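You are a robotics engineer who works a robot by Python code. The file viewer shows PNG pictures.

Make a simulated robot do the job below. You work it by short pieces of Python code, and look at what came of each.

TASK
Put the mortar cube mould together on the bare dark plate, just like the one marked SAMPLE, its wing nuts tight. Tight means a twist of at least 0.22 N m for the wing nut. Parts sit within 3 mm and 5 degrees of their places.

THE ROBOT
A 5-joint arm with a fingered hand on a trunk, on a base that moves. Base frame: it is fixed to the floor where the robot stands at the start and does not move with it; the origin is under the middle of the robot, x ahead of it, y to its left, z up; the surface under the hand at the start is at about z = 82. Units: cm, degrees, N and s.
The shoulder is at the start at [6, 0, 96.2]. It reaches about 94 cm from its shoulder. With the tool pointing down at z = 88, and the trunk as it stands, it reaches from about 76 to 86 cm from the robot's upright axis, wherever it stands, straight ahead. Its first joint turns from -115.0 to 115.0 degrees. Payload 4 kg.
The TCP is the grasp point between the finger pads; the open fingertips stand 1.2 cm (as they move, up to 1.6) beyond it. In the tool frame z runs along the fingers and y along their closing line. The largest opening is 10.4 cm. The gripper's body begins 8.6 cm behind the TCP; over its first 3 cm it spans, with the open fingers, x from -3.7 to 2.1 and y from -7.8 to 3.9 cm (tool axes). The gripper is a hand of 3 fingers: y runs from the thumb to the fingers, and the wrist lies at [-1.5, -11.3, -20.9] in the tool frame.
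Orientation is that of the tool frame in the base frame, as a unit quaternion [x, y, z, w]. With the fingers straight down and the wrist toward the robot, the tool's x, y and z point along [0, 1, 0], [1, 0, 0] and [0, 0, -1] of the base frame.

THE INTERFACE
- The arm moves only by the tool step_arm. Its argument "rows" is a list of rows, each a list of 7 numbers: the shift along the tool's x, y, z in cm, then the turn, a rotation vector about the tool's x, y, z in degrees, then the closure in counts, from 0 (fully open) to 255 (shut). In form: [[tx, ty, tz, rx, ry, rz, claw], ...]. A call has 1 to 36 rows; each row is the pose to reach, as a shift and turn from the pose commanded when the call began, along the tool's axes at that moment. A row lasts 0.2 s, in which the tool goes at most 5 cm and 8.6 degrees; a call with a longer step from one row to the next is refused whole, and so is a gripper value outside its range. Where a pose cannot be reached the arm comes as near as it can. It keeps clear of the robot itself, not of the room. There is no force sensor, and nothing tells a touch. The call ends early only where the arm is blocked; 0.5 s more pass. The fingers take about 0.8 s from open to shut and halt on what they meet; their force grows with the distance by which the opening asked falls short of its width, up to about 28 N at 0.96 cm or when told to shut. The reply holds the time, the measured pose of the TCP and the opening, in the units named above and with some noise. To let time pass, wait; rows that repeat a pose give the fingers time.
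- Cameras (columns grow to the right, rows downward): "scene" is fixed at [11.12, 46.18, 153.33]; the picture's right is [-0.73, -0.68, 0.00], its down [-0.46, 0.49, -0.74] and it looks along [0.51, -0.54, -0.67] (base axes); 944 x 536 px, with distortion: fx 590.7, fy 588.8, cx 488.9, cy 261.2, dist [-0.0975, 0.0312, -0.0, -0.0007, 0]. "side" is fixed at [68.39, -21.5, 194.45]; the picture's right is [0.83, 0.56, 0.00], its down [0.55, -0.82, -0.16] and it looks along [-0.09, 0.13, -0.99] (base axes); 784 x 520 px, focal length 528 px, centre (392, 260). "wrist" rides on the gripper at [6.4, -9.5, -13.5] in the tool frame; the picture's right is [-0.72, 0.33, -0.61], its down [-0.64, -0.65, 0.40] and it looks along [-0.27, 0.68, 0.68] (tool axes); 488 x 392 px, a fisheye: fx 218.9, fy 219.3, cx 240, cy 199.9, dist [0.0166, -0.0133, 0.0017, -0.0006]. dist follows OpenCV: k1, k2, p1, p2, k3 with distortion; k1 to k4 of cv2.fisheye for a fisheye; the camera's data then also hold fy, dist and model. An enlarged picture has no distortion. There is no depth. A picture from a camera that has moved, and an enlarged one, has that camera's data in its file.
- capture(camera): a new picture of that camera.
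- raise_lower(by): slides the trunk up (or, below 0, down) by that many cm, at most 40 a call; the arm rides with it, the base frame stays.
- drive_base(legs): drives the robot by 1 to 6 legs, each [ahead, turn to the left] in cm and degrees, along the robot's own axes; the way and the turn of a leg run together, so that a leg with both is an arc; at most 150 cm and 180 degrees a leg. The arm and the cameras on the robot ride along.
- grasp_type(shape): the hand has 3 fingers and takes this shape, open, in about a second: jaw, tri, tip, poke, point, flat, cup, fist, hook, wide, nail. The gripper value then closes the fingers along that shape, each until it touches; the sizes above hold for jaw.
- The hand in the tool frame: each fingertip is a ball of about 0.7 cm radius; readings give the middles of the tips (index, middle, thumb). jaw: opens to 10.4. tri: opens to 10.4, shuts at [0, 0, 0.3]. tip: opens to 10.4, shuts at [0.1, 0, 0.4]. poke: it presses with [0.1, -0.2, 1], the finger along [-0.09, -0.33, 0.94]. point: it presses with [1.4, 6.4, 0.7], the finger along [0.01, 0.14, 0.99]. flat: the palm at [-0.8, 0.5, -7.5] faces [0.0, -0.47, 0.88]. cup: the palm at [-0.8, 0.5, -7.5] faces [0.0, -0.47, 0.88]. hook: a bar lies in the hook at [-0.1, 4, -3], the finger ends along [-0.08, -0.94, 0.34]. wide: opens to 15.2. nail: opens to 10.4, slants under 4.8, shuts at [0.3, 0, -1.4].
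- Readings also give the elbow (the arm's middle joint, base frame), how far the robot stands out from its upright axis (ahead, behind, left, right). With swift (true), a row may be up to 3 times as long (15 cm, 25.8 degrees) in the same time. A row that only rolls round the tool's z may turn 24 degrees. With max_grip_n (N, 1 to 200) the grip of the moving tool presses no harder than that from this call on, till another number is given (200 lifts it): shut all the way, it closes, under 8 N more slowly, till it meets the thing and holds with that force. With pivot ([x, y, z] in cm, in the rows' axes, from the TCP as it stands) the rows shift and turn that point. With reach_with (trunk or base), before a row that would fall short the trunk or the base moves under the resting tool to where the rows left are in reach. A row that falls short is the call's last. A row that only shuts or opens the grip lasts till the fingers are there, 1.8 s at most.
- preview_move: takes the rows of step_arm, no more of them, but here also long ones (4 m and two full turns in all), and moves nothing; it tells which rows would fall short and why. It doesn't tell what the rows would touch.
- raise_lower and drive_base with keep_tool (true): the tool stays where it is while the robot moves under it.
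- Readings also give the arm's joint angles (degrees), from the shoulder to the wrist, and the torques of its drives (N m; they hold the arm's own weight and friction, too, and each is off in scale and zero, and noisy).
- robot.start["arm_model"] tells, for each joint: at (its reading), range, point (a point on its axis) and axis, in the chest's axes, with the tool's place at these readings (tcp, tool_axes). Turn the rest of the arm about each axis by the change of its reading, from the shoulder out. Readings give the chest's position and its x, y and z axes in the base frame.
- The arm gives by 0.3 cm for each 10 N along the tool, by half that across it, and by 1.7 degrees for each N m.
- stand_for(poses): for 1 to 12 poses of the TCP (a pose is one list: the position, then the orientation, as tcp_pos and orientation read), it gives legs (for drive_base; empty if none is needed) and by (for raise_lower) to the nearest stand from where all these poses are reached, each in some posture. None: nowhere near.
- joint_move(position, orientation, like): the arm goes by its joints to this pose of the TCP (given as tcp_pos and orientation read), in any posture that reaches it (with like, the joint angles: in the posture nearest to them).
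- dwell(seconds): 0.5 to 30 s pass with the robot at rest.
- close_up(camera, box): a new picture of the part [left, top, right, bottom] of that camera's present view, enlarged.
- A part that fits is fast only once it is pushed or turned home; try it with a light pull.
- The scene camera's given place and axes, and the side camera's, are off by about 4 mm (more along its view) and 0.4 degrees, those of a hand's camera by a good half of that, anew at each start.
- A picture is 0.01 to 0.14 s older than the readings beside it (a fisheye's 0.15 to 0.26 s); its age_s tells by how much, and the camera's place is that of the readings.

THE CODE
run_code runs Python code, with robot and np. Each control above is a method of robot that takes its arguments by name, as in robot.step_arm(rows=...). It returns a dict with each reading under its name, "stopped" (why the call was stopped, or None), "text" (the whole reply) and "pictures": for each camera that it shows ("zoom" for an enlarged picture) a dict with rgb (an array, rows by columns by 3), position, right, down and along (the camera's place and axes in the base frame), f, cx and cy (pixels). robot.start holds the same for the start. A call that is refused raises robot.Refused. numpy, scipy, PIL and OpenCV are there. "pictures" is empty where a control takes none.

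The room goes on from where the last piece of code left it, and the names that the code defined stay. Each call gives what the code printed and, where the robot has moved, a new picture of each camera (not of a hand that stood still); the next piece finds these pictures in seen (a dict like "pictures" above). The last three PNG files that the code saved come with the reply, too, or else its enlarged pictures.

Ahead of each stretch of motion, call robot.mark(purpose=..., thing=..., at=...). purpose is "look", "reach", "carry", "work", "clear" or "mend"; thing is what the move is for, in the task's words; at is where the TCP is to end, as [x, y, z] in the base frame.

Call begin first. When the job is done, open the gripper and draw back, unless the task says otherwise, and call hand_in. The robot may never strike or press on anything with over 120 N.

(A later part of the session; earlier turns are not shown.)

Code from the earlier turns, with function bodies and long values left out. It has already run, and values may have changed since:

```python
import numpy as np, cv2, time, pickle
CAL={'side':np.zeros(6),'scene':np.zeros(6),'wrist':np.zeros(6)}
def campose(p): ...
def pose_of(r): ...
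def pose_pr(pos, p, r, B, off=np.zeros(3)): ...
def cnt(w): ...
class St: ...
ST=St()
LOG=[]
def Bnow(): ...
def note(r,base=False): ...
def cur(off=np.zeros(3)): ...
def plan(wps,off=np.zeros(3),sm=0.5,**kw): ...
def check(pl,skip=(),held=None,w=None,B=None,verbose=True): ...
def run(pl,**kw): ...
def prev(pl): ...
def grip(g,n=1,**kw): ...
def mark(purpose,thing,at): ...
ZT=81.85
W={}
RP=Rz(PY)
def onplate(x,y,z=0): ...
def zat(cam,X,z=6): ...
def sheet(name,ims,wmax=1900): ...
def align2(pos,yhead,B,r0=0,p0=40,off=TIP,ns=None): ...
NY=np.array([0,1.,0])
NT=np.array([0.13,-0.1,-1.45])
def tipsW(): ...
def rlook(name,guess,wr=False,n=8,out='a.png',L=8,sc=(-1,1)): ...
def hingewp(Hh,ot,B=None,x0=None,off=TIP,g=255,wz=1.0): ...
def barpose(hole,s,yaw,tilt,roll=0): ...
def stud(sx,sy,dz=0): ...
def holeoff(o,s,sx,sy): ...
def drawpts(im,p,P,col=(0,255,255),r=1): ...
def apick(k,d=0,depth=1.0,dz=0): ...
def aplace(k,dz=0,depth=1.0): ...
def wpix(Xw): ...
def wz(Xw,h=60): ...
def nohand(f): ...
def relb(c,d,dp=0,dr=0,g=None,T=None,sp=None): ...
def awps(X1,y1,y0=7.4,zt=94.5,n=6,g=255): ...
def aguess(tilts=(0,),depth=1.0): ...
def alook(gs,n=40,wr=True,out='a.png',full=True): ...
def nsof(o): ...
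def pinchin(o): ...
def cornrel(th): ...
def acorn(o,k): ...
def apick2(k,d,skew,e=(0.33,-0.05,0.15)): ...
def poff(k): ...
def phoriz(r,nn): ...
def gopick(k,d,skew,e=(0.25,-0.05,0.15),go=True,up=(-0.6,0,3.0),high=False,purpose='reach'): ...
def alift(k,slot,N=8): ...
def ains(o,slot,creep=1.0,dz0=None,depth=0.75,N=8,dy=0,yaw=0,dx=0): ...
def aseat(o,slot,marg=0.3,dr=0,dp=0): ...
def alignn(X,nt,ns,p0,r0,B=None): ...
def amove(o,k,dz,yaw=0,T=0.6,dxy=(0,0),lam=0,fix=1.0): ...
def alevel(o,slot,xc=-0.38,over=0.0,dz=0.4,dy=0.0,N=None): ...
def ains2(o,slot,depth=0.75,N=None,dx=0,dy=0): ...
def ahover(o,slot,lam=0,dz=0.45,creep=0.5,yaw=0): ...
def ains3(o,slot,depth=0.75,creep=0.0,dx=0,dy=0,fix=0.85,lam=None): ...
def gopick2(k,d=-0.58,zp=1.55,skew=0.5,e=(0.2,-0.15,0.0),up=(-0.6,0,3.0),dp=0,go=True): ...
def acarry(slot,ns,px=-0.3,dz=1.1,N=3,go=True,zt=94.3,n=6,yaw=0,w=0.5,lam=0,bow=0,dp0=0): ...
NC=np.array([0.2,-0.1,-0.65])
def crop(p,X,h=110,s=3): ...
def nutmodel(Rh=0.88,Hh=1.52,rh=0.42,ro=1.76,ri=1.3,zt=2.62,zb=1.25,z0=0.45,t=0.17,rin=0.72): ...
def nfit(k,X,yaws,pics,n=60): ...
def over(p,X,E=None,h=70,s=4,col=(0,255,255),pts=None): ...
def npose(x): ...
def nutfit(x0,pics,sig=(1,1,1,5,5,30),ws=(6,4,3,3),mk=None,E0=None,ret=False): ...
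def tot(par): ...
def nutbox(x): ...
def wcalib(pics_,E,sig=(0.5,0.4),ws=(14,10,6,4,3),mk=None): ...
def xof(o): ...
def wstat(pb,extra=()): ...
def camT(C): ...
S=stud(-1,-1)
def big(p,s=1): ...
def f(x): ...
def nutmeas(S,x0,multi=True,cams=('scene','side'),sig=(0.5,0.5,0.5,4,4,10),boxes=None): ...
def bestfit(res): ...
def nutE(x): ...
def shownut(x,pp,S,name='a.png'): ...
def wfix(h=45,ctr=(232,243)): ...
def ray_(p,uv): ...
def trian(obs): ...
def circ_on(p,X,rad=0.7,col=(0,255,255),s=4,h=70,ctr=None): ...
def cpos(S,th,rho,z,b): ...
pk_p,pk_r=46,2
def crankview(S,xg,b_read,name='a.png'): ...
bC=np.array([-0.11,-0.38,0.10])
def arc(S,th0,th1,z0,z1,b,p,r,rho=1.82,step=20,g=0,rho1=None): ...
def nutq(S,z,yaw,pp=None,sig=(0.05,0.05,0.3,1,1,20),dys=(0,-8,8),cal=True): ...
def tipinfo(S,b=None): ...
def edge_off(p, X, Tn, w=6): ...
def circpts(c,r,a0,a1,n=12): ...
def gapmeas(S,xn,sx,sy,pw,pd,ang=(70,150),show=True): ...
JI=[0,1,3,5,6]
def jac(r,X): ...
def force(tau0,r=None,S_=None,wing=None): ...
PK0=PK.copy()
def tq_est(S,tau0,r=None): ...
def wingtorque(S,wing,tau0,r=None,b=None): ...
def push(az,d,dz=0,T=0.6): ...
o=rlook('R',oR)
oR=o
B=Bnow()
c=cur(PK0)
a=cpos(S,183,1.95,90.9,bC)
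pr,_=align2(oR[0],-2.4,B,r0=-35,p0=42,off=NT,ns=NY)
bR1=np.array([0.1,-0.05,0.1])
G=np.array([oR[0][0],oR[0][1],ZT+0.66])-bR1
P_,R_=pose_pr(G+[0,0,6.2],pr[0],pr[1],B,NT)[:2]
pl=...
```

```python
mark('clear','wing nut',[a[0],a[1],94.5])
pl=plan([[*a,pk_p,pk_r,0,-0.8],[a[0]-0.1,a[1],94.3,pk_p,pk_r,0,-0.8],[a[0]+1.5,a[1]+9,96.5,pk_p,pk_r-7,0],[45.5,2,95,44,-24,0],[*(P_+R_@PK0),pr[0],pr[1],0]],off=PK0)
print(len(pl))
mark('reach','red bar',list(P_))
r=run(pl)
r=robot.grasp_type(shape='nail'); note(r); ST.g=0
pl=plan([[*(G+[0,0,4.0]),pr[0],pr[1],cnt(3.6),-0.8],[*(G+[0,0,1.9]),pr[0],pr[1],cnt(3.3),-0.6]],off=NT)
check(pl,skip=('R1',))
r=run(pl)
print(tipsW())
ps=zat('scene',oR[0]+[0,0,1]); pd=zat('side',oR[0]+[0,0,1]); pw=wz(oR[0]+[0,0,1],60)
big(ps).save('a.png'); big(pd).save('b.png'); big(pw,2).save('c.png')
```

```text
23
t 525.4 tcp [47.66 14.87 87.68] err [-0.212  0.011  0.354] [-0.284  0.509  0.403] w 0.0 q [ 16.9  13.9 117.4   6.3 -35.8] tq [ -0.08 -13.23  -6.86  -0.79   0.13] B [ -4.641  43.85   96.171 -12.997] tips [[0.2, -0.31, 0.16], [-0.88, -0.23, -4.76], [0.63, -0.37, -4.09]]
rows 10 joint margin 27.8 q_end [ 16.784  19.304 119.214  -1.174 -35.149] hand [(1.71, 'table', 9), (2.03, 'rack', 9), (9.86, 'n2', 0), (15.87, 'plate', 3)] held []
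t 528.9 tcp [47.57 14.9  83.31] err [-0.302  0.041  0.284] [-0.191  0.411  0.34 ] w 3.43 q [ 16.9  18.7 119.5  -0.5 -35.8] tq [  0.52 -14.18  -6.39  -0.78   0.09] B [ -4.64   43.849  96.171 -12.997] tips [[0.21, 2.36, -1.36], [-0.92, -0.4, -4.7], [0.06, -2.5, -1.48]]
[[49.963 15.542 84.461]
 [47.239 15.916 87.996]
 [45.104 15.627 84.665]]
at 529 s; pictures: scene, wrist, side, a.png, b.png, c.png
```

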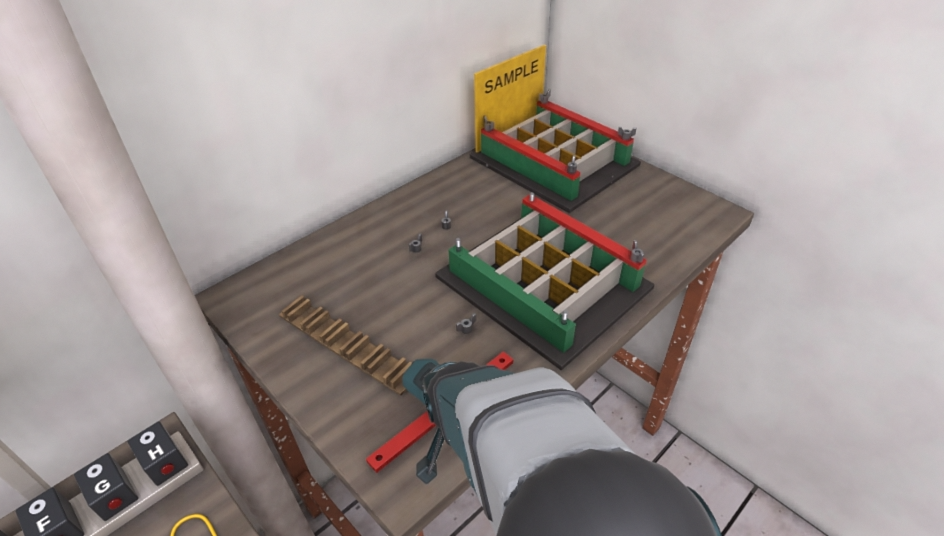

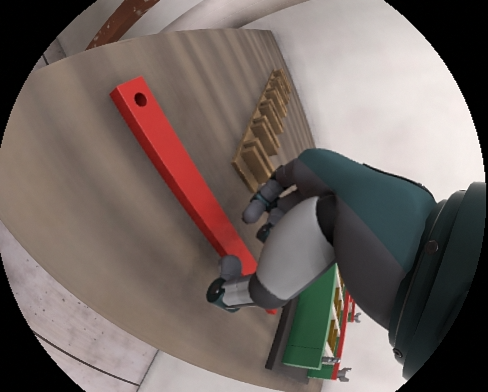

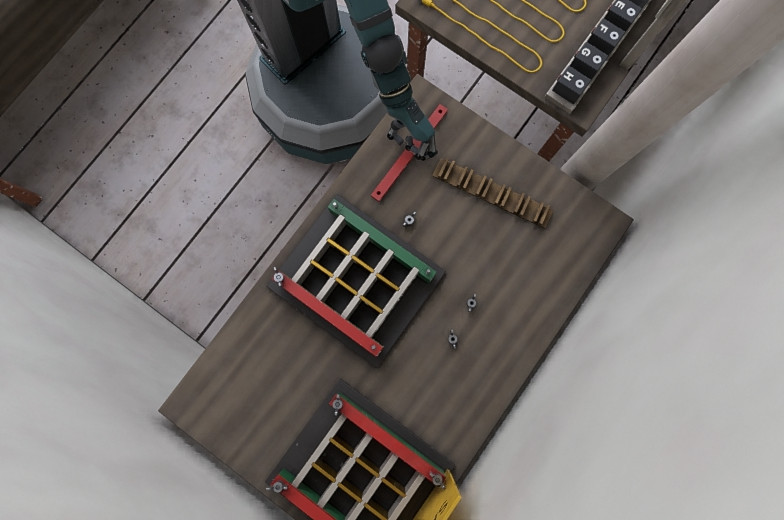

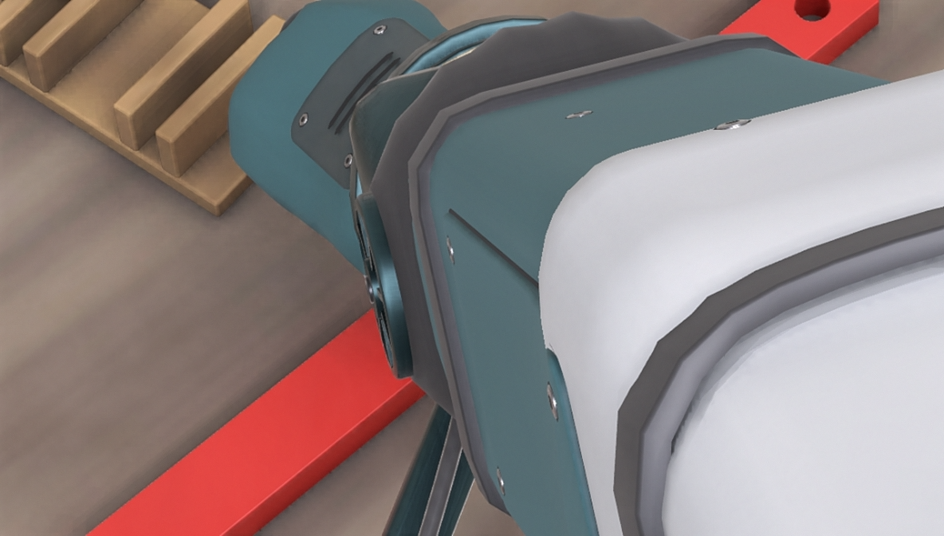

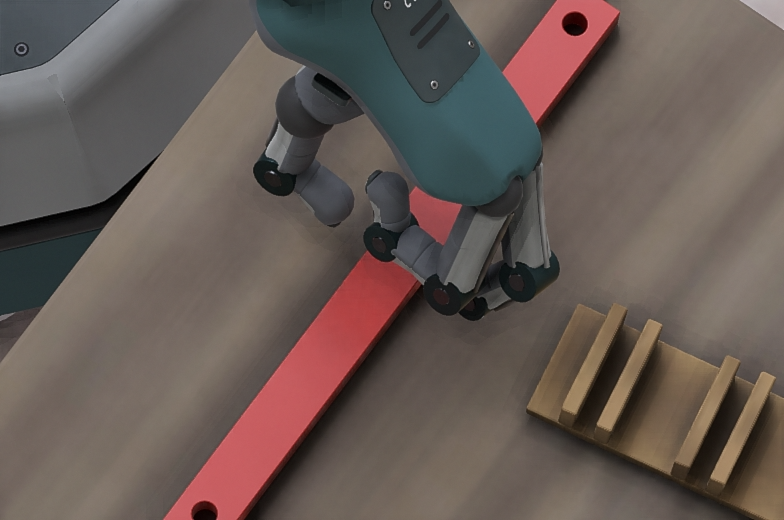

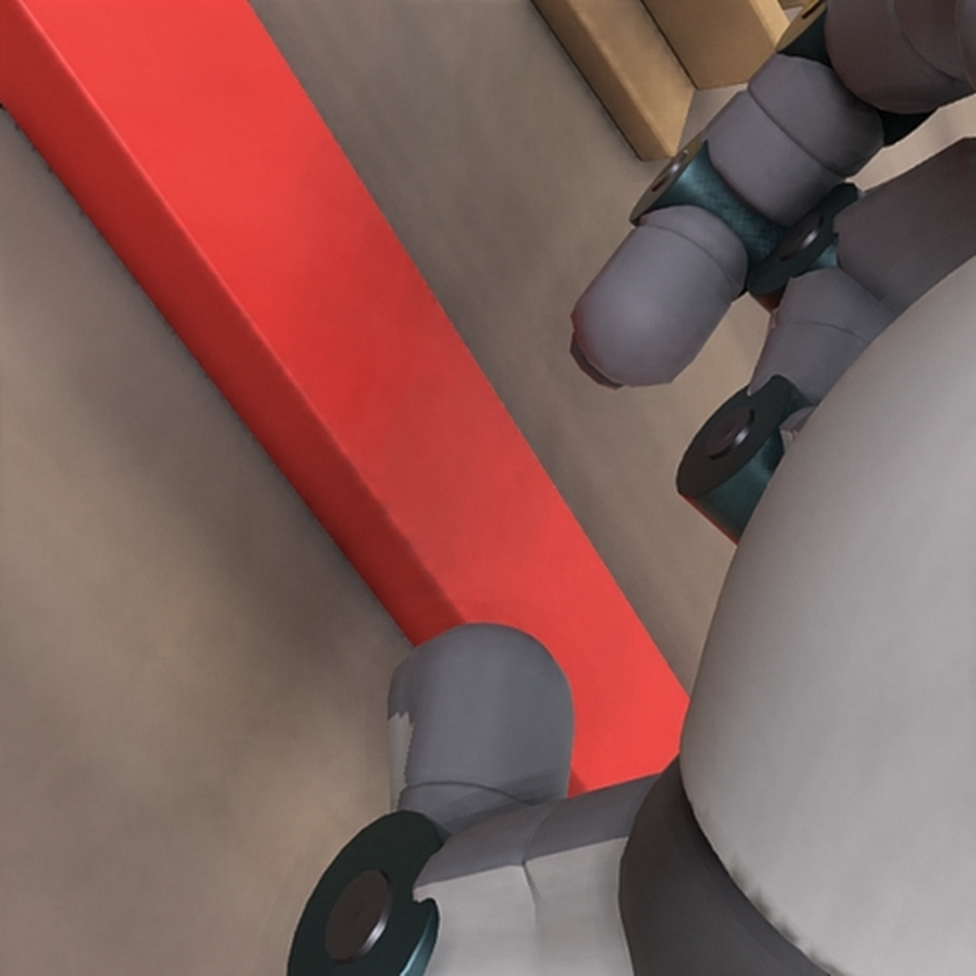

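```python
T=tipsW()
o=rlook('R',oR,wr=True,out='b.png')
a1=campose(pw); CALs=CAL['wrist'].copy(); CAL['wrist']=np.zeros(6); a0=campose(pw); CAL['wrist']=CALs
print('cam shift',a1[0]-a0[0], CALs)
b_=np.array([0,-0.05,-0.25])
sheet('a.png',[circ_on(pd,T[2]+b_,h=60,s=6),circ_on(pd,T[1]+b_,h=60,s=6),circ_on(pw,T[2]+b_,h=90,s=4),circ_on(pw,T[0]+b_,h=90,s=4)])
```

```text
R c [47.902 15.495 82.337] plate [-7.331 29.755 -0.733] ypr [89.942 -0.059 -0.464] moved [-0.    -0.002 -0.025 -0.023 -0.12  -0.019] sd [0.003 0.004 0.005 0.031 0.193 0.017] fit 614 0.98 548 0.91 wcam [-0.135  0.276  0.432 -0.111  0.16   0.183]
cam shift [ 0.263 -0.304 -0.346] [-0.135  0.276  0.432 -0.111  0.16   0.183]
at 529 s; pictures: b.png, a.png
```

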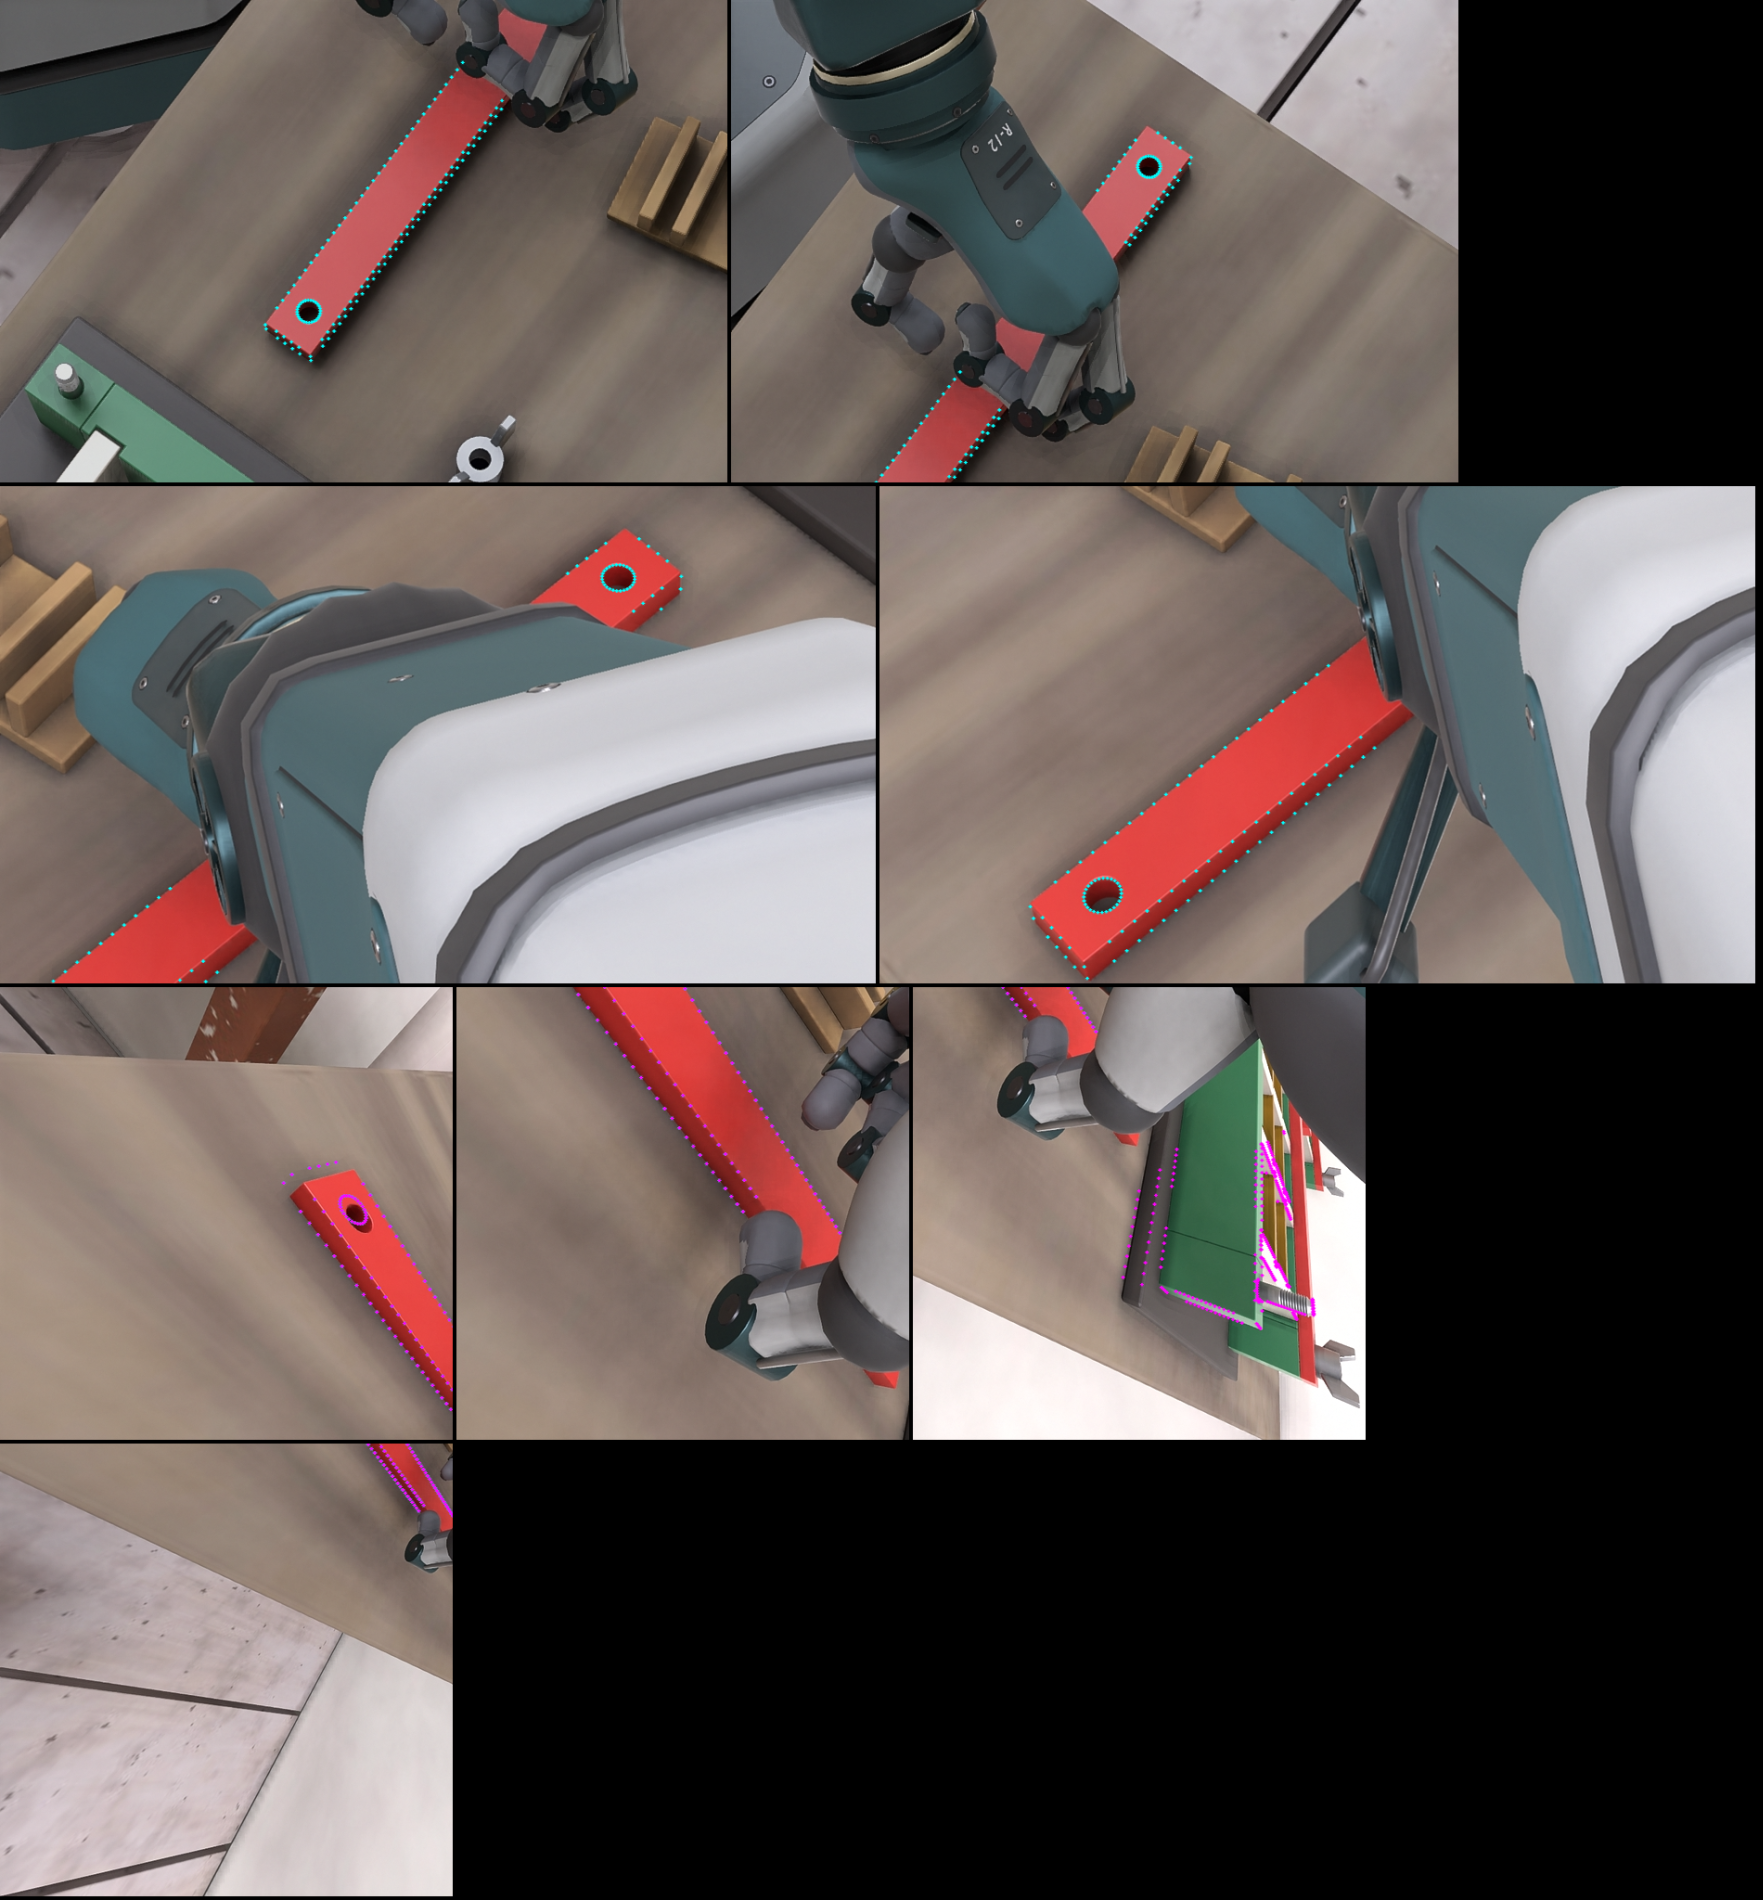

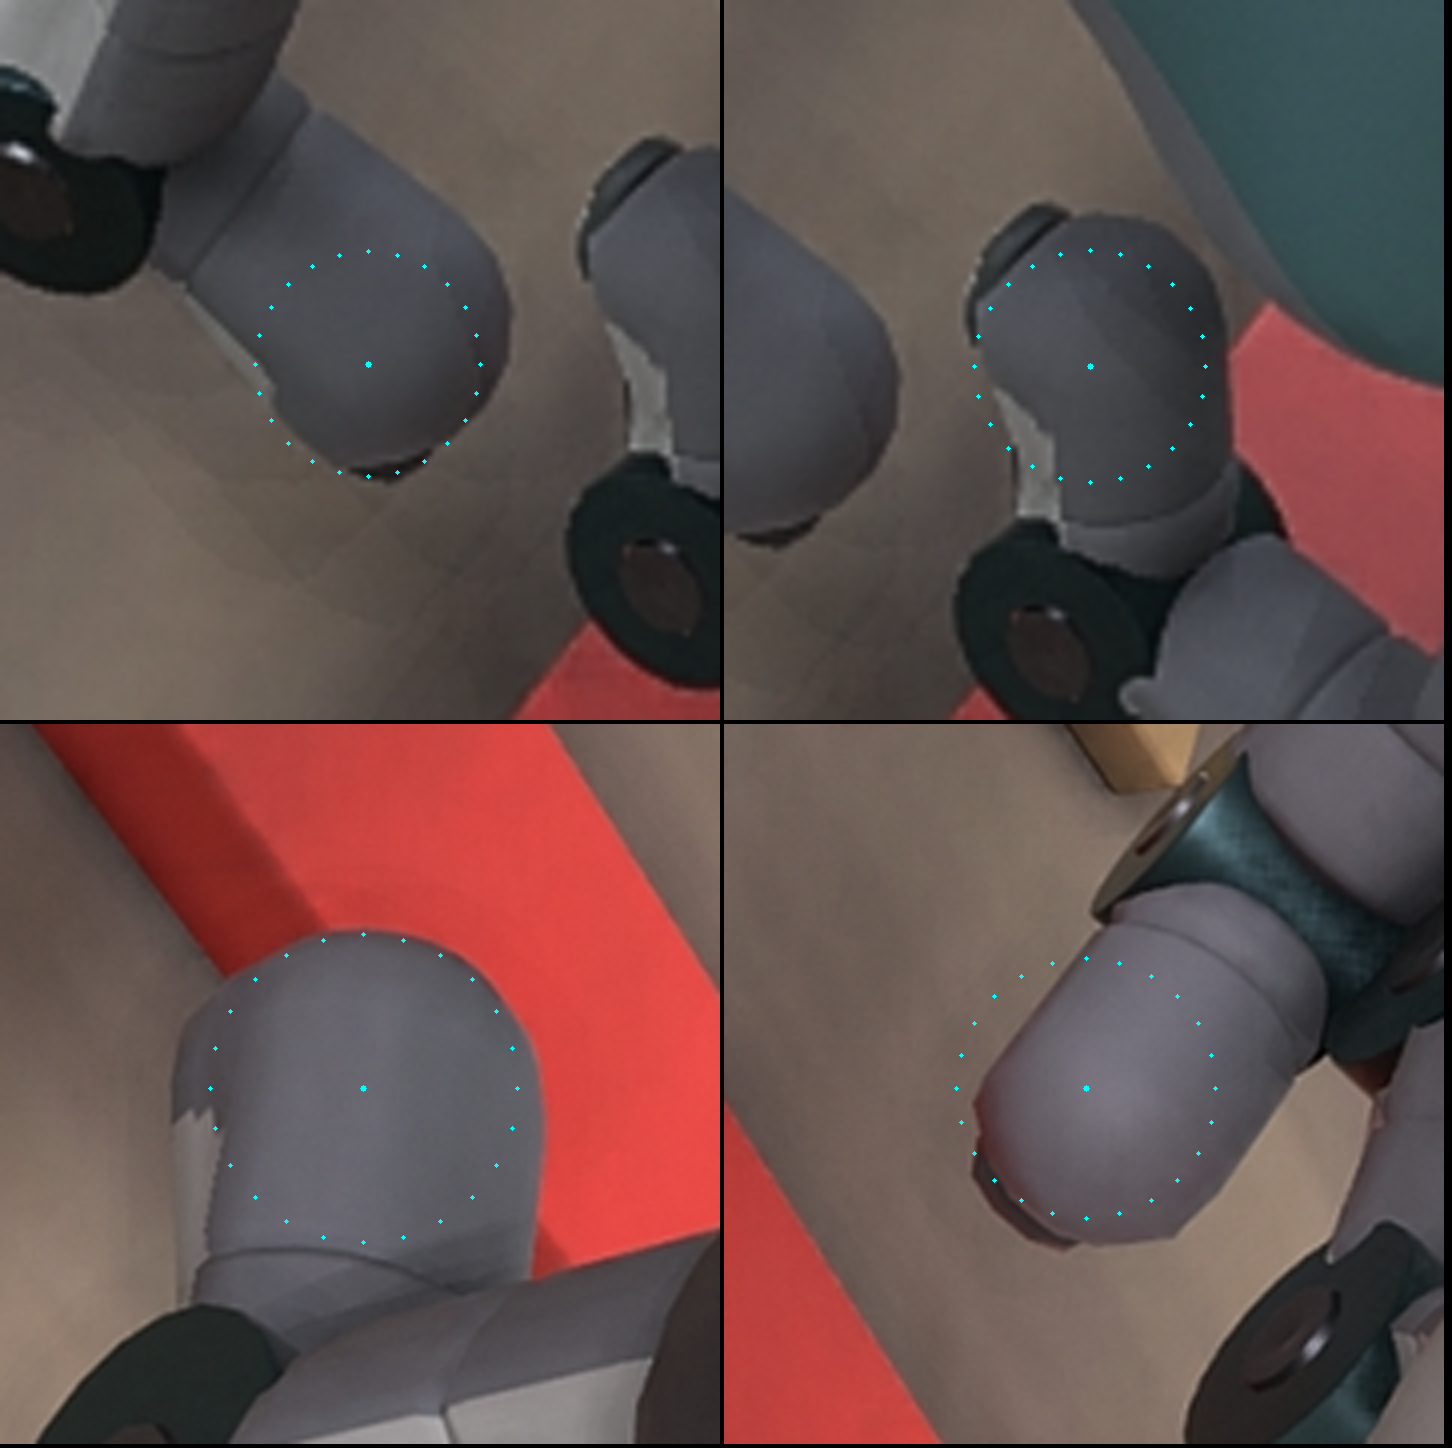

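```python
oR=o
c=cur(NT)
pl=plan([relb(c,[0.37,-0.18,-0.7],g=cnt(3.3),T=0.6),relb(c,[0.37,-0.18,-1.75],g=cnt(3.3),T=0.8)],off=NT)
r=run(pl); print(tipsW()-[0,0,ZT])
r=grip(255,1,max_grip_n=10); print(tipsW()-[0,0,ZT])
pd=zat('side',oR[0]+[0,0,1]); pw=wz(oR[0]+[0,0,1],60)
big(pd).save('b.png'); big(pw,2).save('c.png')
```

```text
t 531.1 tcp [48.   14.78 81.68] err [-0.242  0.101  0.404] [-0.191  0.411  0.311] w 3.38 q [ 16.9  21.3 119.2  -2.8 -35.7] tq [ -0.04 -13.68  -5.23  -0.4    0.12] B [ -4.64   43.848  96.171 -12.997] tips [[0.21, 2.36, -1.36], [-0.92, -0.4, -4.7], [0.08, -2.47, -1.54]]
[[50.393 15.422  0.981]
 [47.669 15.796  4.516]
 [45.566 15.548  1.232]]
t 532.8 tcp [47.98 14.82 81.73] err [-0.262  0.141  0.454] [-0.191  0.411  0.311] w 1.78 q [ 16.9  21.2 119.2  -2.7 -35.7] tq [ -0.2  -13.05  -4.95  -0.3    0.16] B [ -4.639  43.848  96.171 -12.997] tips [[0.26, 1.55, -1.45], [-0.92, -0.29, -5.23], [0.24, -1.72, -1.47]]
[[49.567 15.573  1.1  ]
 [47.77  16.04   5.052]
 [46.299 15.68   1.149]]
at 533 s; pictures: scene, wrist, side, b.png, c.png
```

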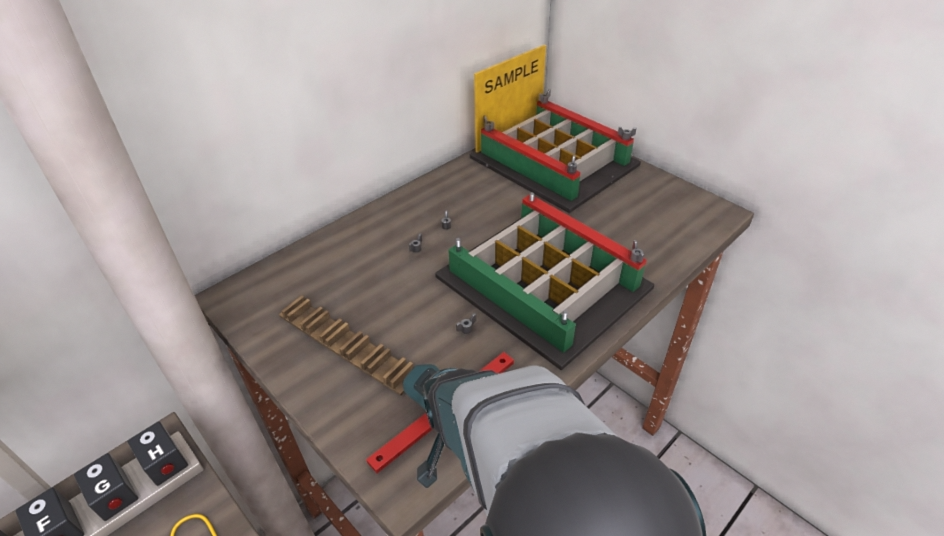

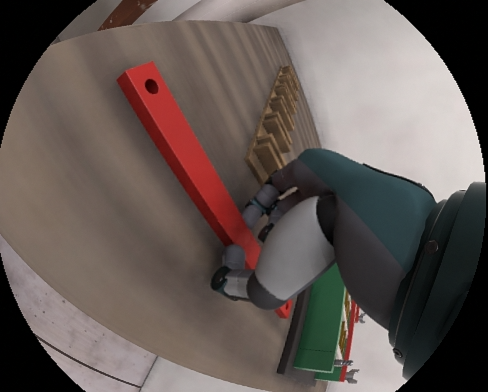

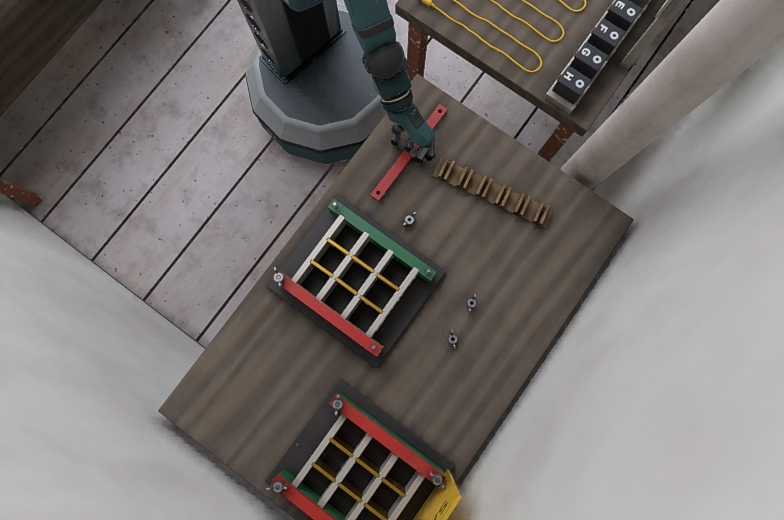

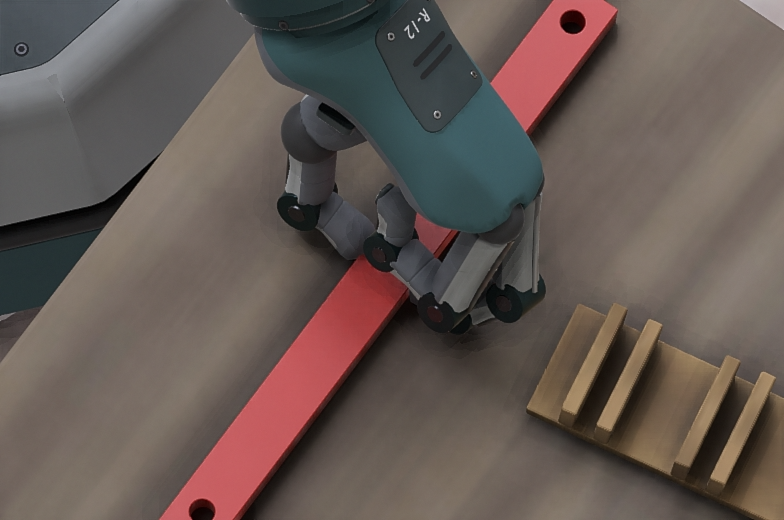

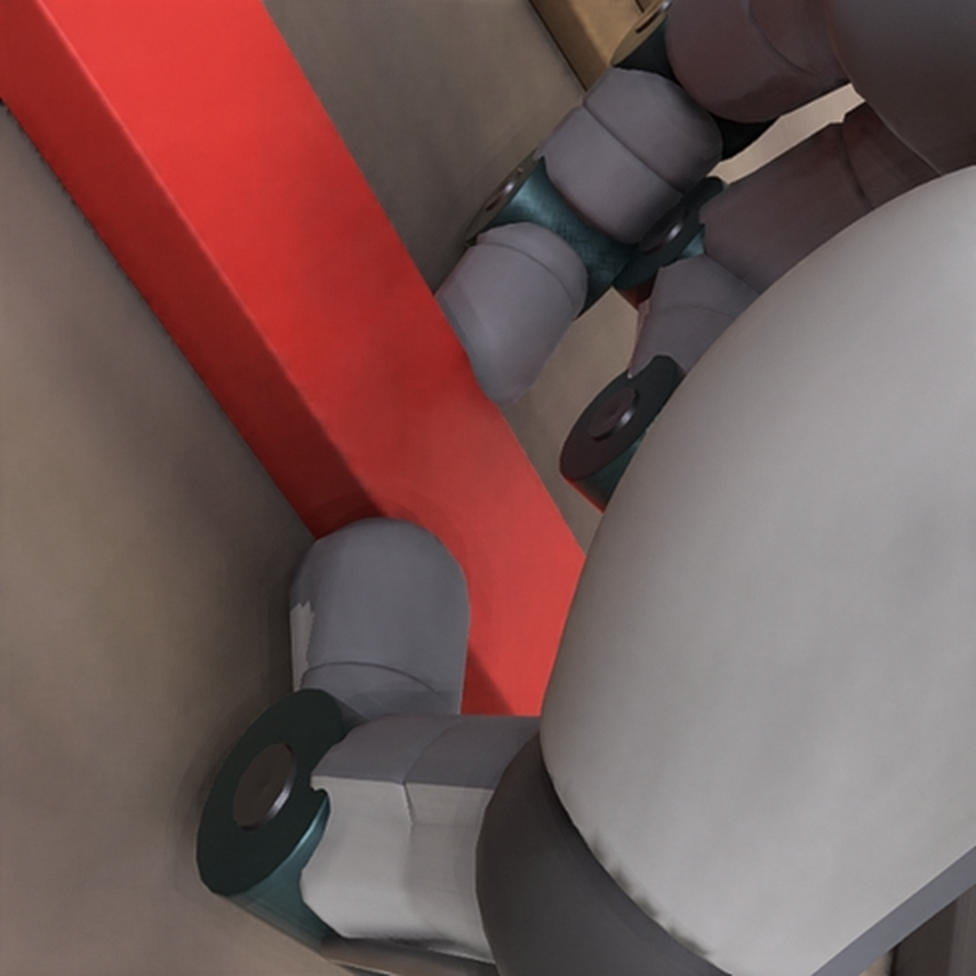

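```python
mark('carry','red bar',list(onplate(-3.19,5.6,5.6)))
c=cur(NT)
pl=plan([relb(c,[0,0,1.6],g=255,T=1.2)],off=NT)
r=run(pl); print(tipsW()-[0,0,ZT])
g0=(oR[0]+[0,0,1.2],oR[1])
o=rlook('R',[g0,oR],wr=True,out='b.png')
pw=wz(oR[0]+[0,0,2],60); big(pw,2).save('c.png')
```

```text
t 534.9 tcp [48.03 14.65 83.09] err [-0.212 -0.029  0.214] [-0.187  0.602  0.437] w 1.66 q [ 16.9  19.4 118.7  -0.5 -35.8] tq [  0.05 -16.67  -8.36  -1.24   0.12] B [ -4.639  43.847  96.171 -12.997] tips [[0.27, 1.56, -1.26], [-0.77, -0.24, -5.92], [0.34, -1.7, -1.55]]
[[49.625 15.34   2.276]
 [47.905 16.277  6.988]
 [46.376 15.629  2.549]]
R c [47.872 15.493 83.65 ] plate [-7.36  29.752  0.58 ] ypr [88.125  0.657 -1.486] moved [-0.002 -0.006 -0.045  0.052  0.022 -0.029] sd [0.003 0.004 0.006 0.039 0.221 0.02 ] fit 600 1.0 480 0.85 wcam [-0.013  0.144  0.248 -0.016  0.416  0.039]
at 535 s; pictures: scene, wrist, side, b.png, c.png
```

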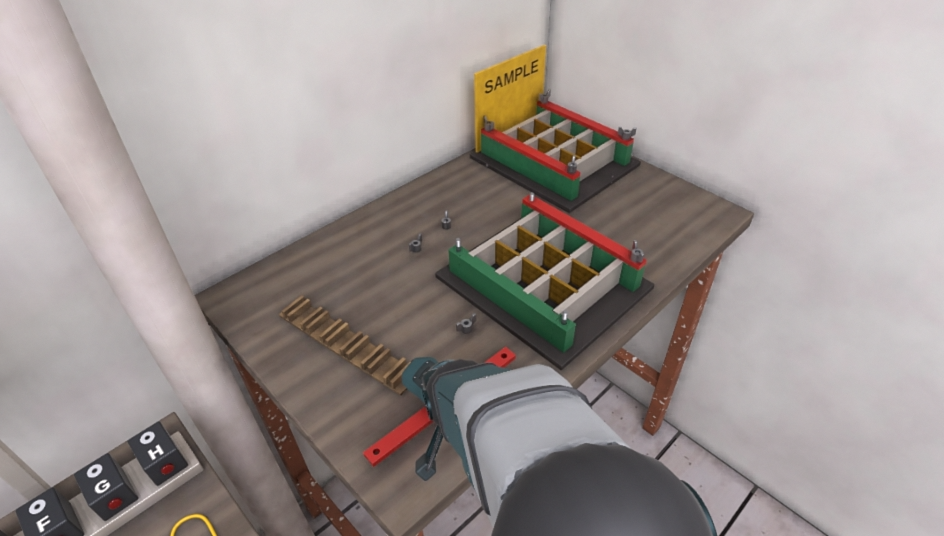

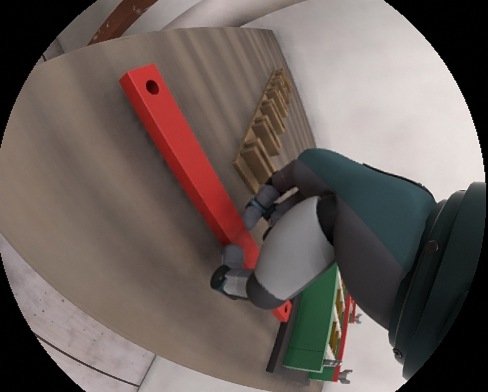

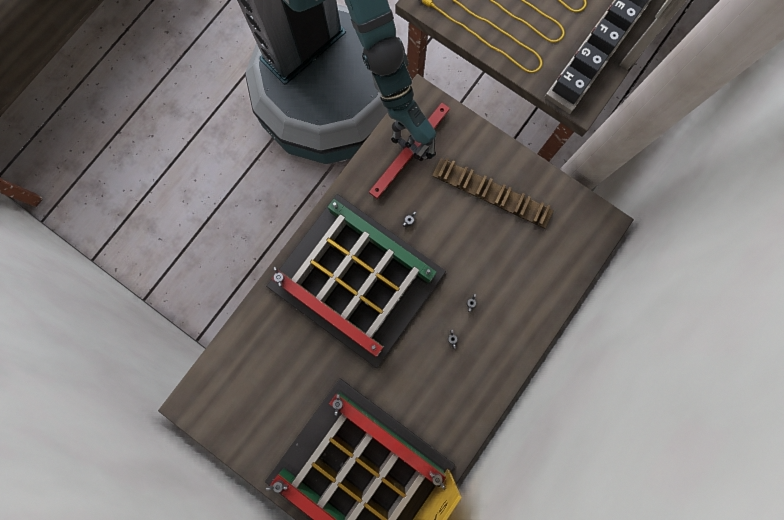

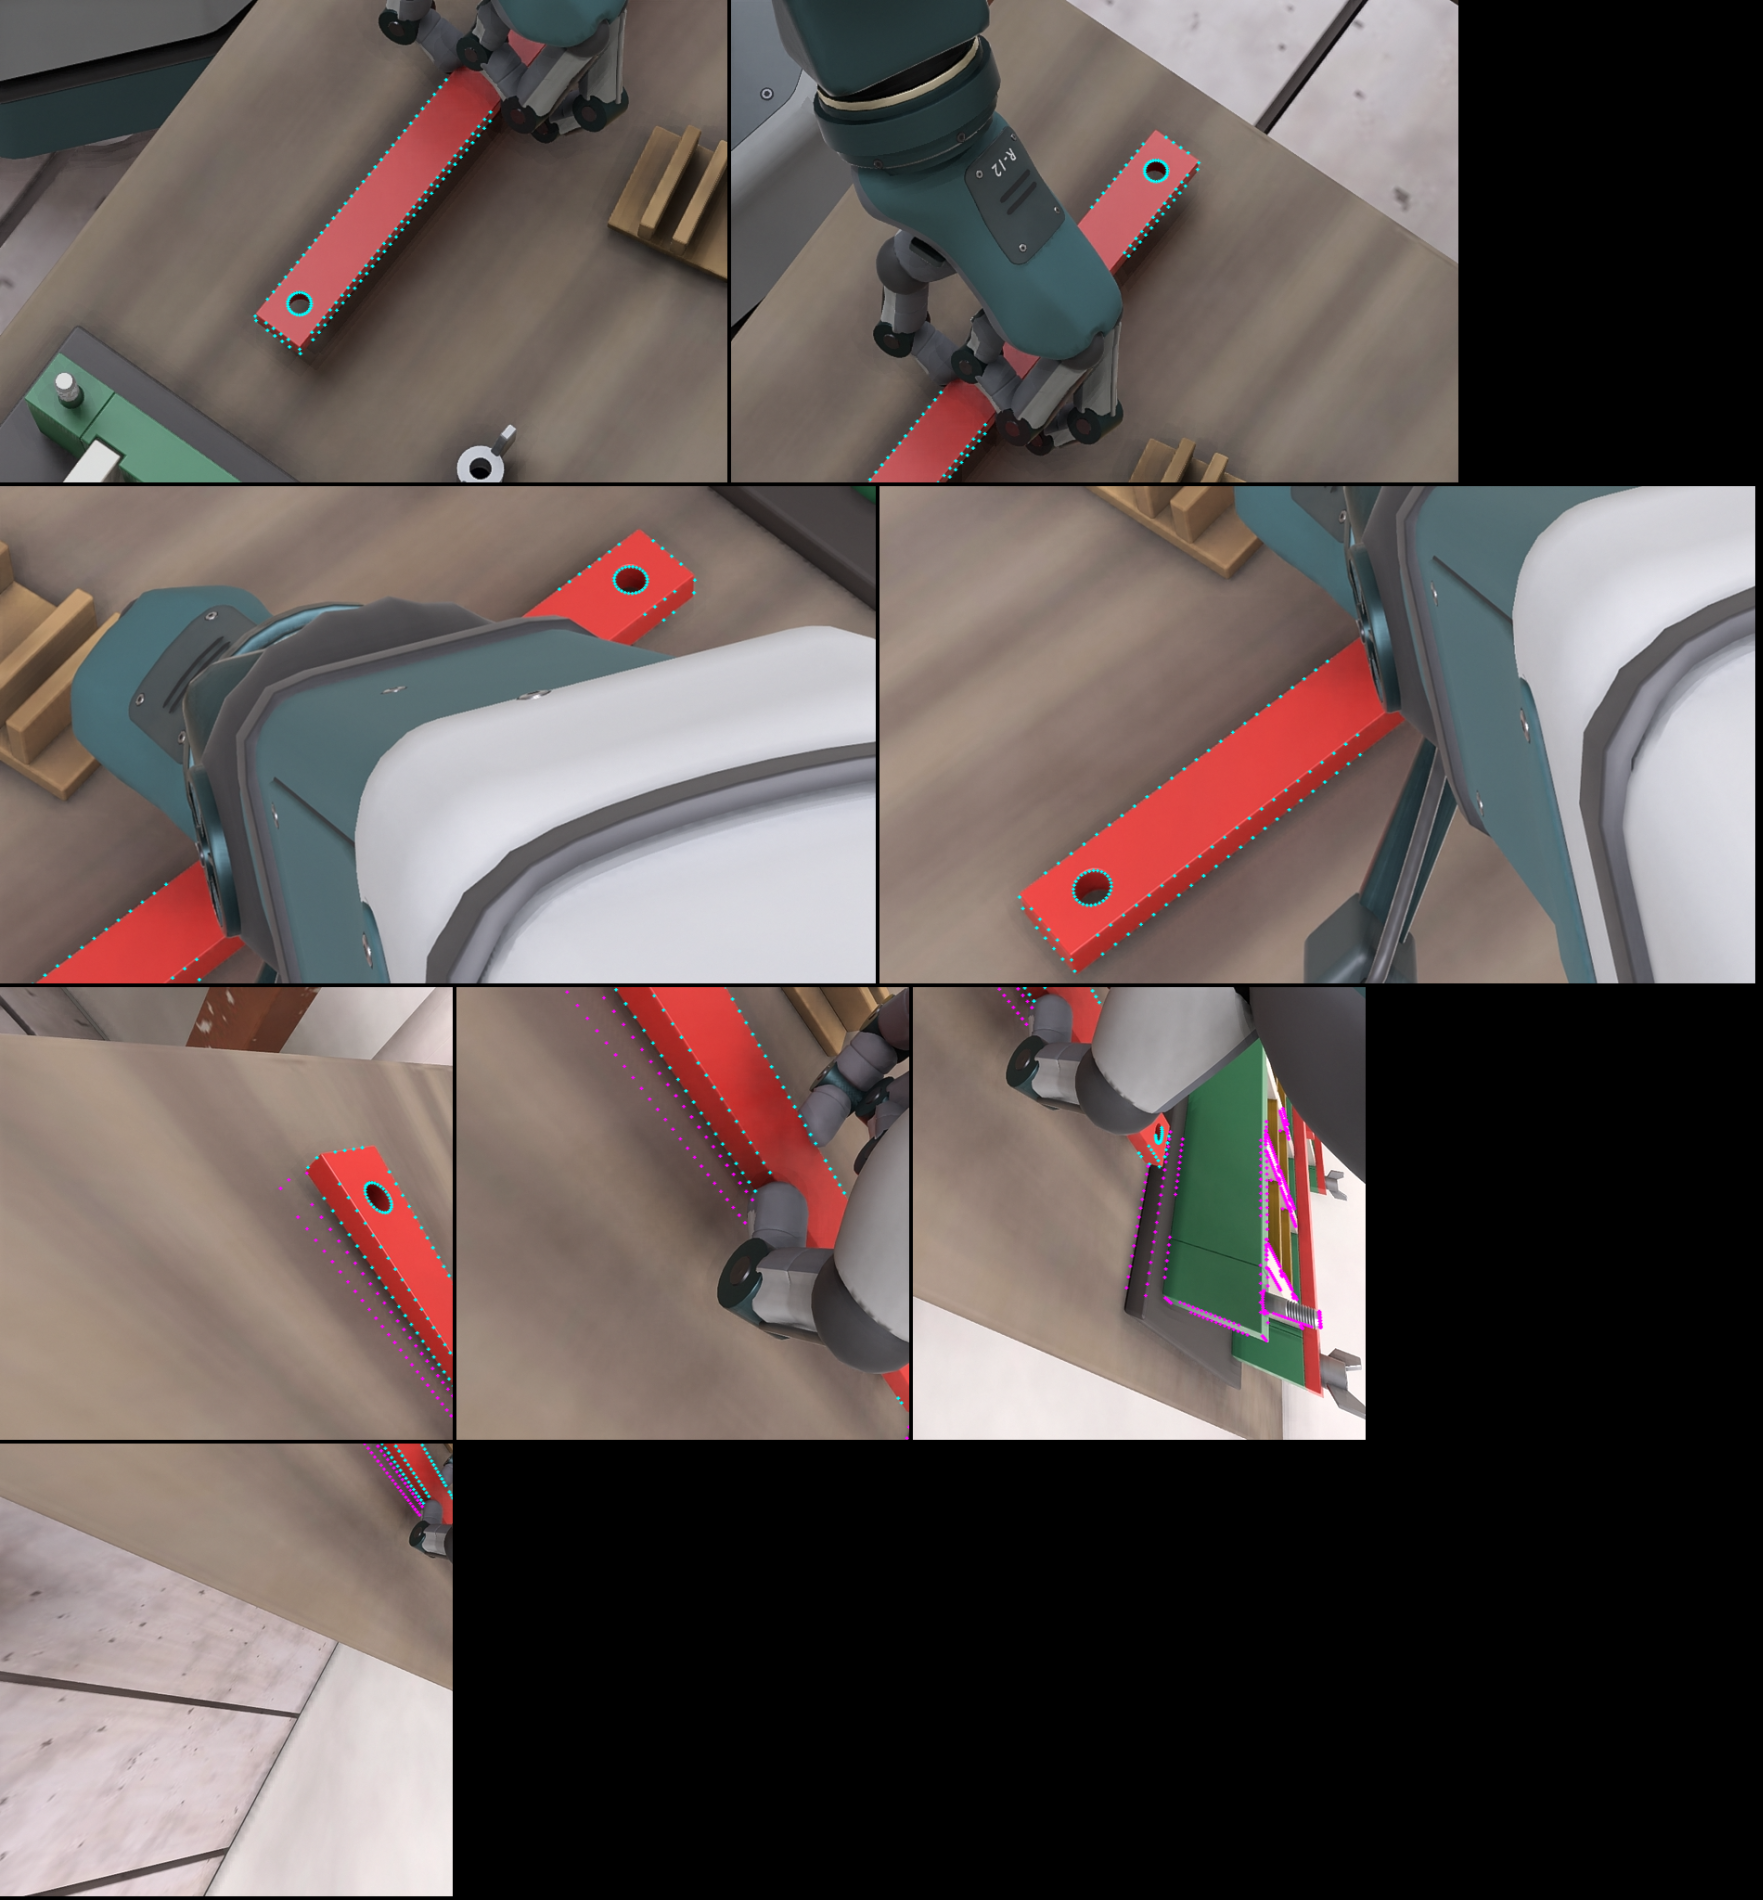

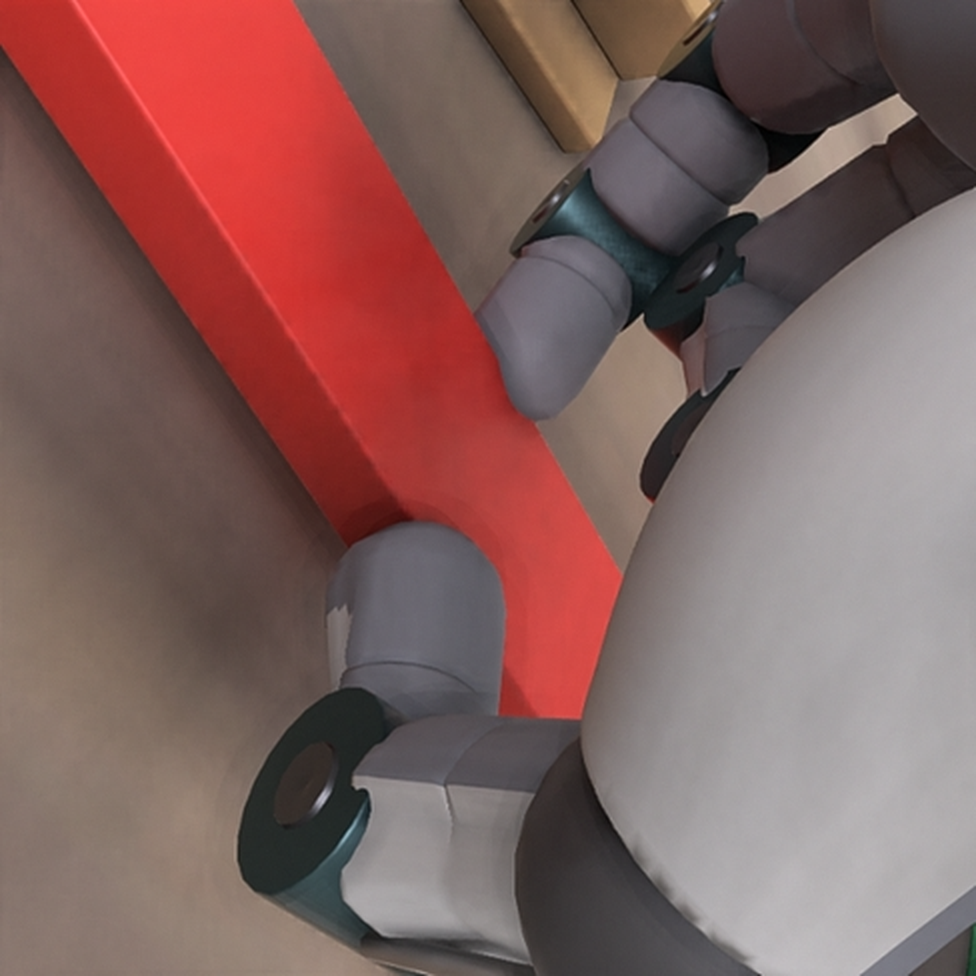

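```python
W.pop('R1',None); oR=o
Pm,Rm=pose_of(ST.last)
Pc,Rc=ST.cmd
offb=Rc.T@(oR[0]-Pc); Rb_t=Rc.T@oR[1]; print('bar in cmd frame',offb)
c=cur(offb); print(c)
tg=onplate(-3.19,5.6,0); bM=np.array([0.0,-0.3,0.0])
tg=np.array([tg[0],tg[1],88.54])-bM
pl=plan([[c[0],c[1],88.0,c[3],c[4],255,0.5],[c[0]+0.4,c[1]-3.0,91.0,c[3],c[4],255,0.5],[tg[0]-0.5,tg[1]+3,91.0,c[3],c[4],255,0.6],[tg[0],tg[1],89.5,c[3],c[4],255,0.4]],off=offb)
for q in pl:
    P,R=q[0]; cb=P+R@offb; Rb=R@Rb_t
    e=[RP.T@(cb+s*13.09*Rb[:,0]-onplate(0,0,0)) for s in(-1,1)]
    print(np.round(e[0],1),np.round(e[1],1))
check(pl[4:]); prev(pl)
```

```text
bar in cmd frame [ 0.433 -0.404 -1.024]
[ 47.872  15.493  83.65   42.662 -35.148]
[-7.8 16.7  1.1] [-6.9 42.8  0.8]
[-7.8 16.7  2.1] [-6.9 42.8  1.8]
[-7.8 16.6  3.7] [-6.9 42.8  3.4]
[-7.8 16.2  5.2] [-6.7 42.3  4.9]
[-7.8 15.3  6.5] [-6.4 41.4  6.2]
[-7.8 13.9  7.5] [-5.9 40.1  7.2]
[-7.8 12.3  8. ] [-5.4 38.4  7.7]
[-7.9 10.4  8.1] [-4.7 36.4  7.8]
[-7.8  8.5  8.1] [-4.  34.4  7.8]
[-7.8  6.5  8.1] [-3.4 32.3  7.8]
[-7.8  4.6  8.1] [-2.7 30.2  7.8]
[-7.7  2.6  8.1] [-2.1 28.2  7.8]
[-7.7  0.7  8.1] [-1.5 26.1  7.8]
[-7.6 -1.3  8.1] [-0.9 24.   7.8]
[-7.5 -3.   8. ] [-0.4 22.2  7.7]
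[-7.4 -4.5  7.6] [ 0.1 20.6  7.3]
[-7.3 -5.6  7.1] [ 0.4 19.4  6.8]
[-7.2 -6.3  6.7] [ 0.7 18.6  6.4]
[-7.2 -6.6  6.6] [ 0.7 18.4  6.3]
rows 15 joint margin 33.0 q_end [ 32.434  40.559  73.342  23.442 -35.148] hand [(1.29, 'WC', 14), (2.04, 'G1', 13), (2.2, 'aML', 14), (2.54, 'aNL', 14), (3.19, 'WD', 12)] held []
every row is in reach
at 535 s; pictures: scene, wrist, side
```

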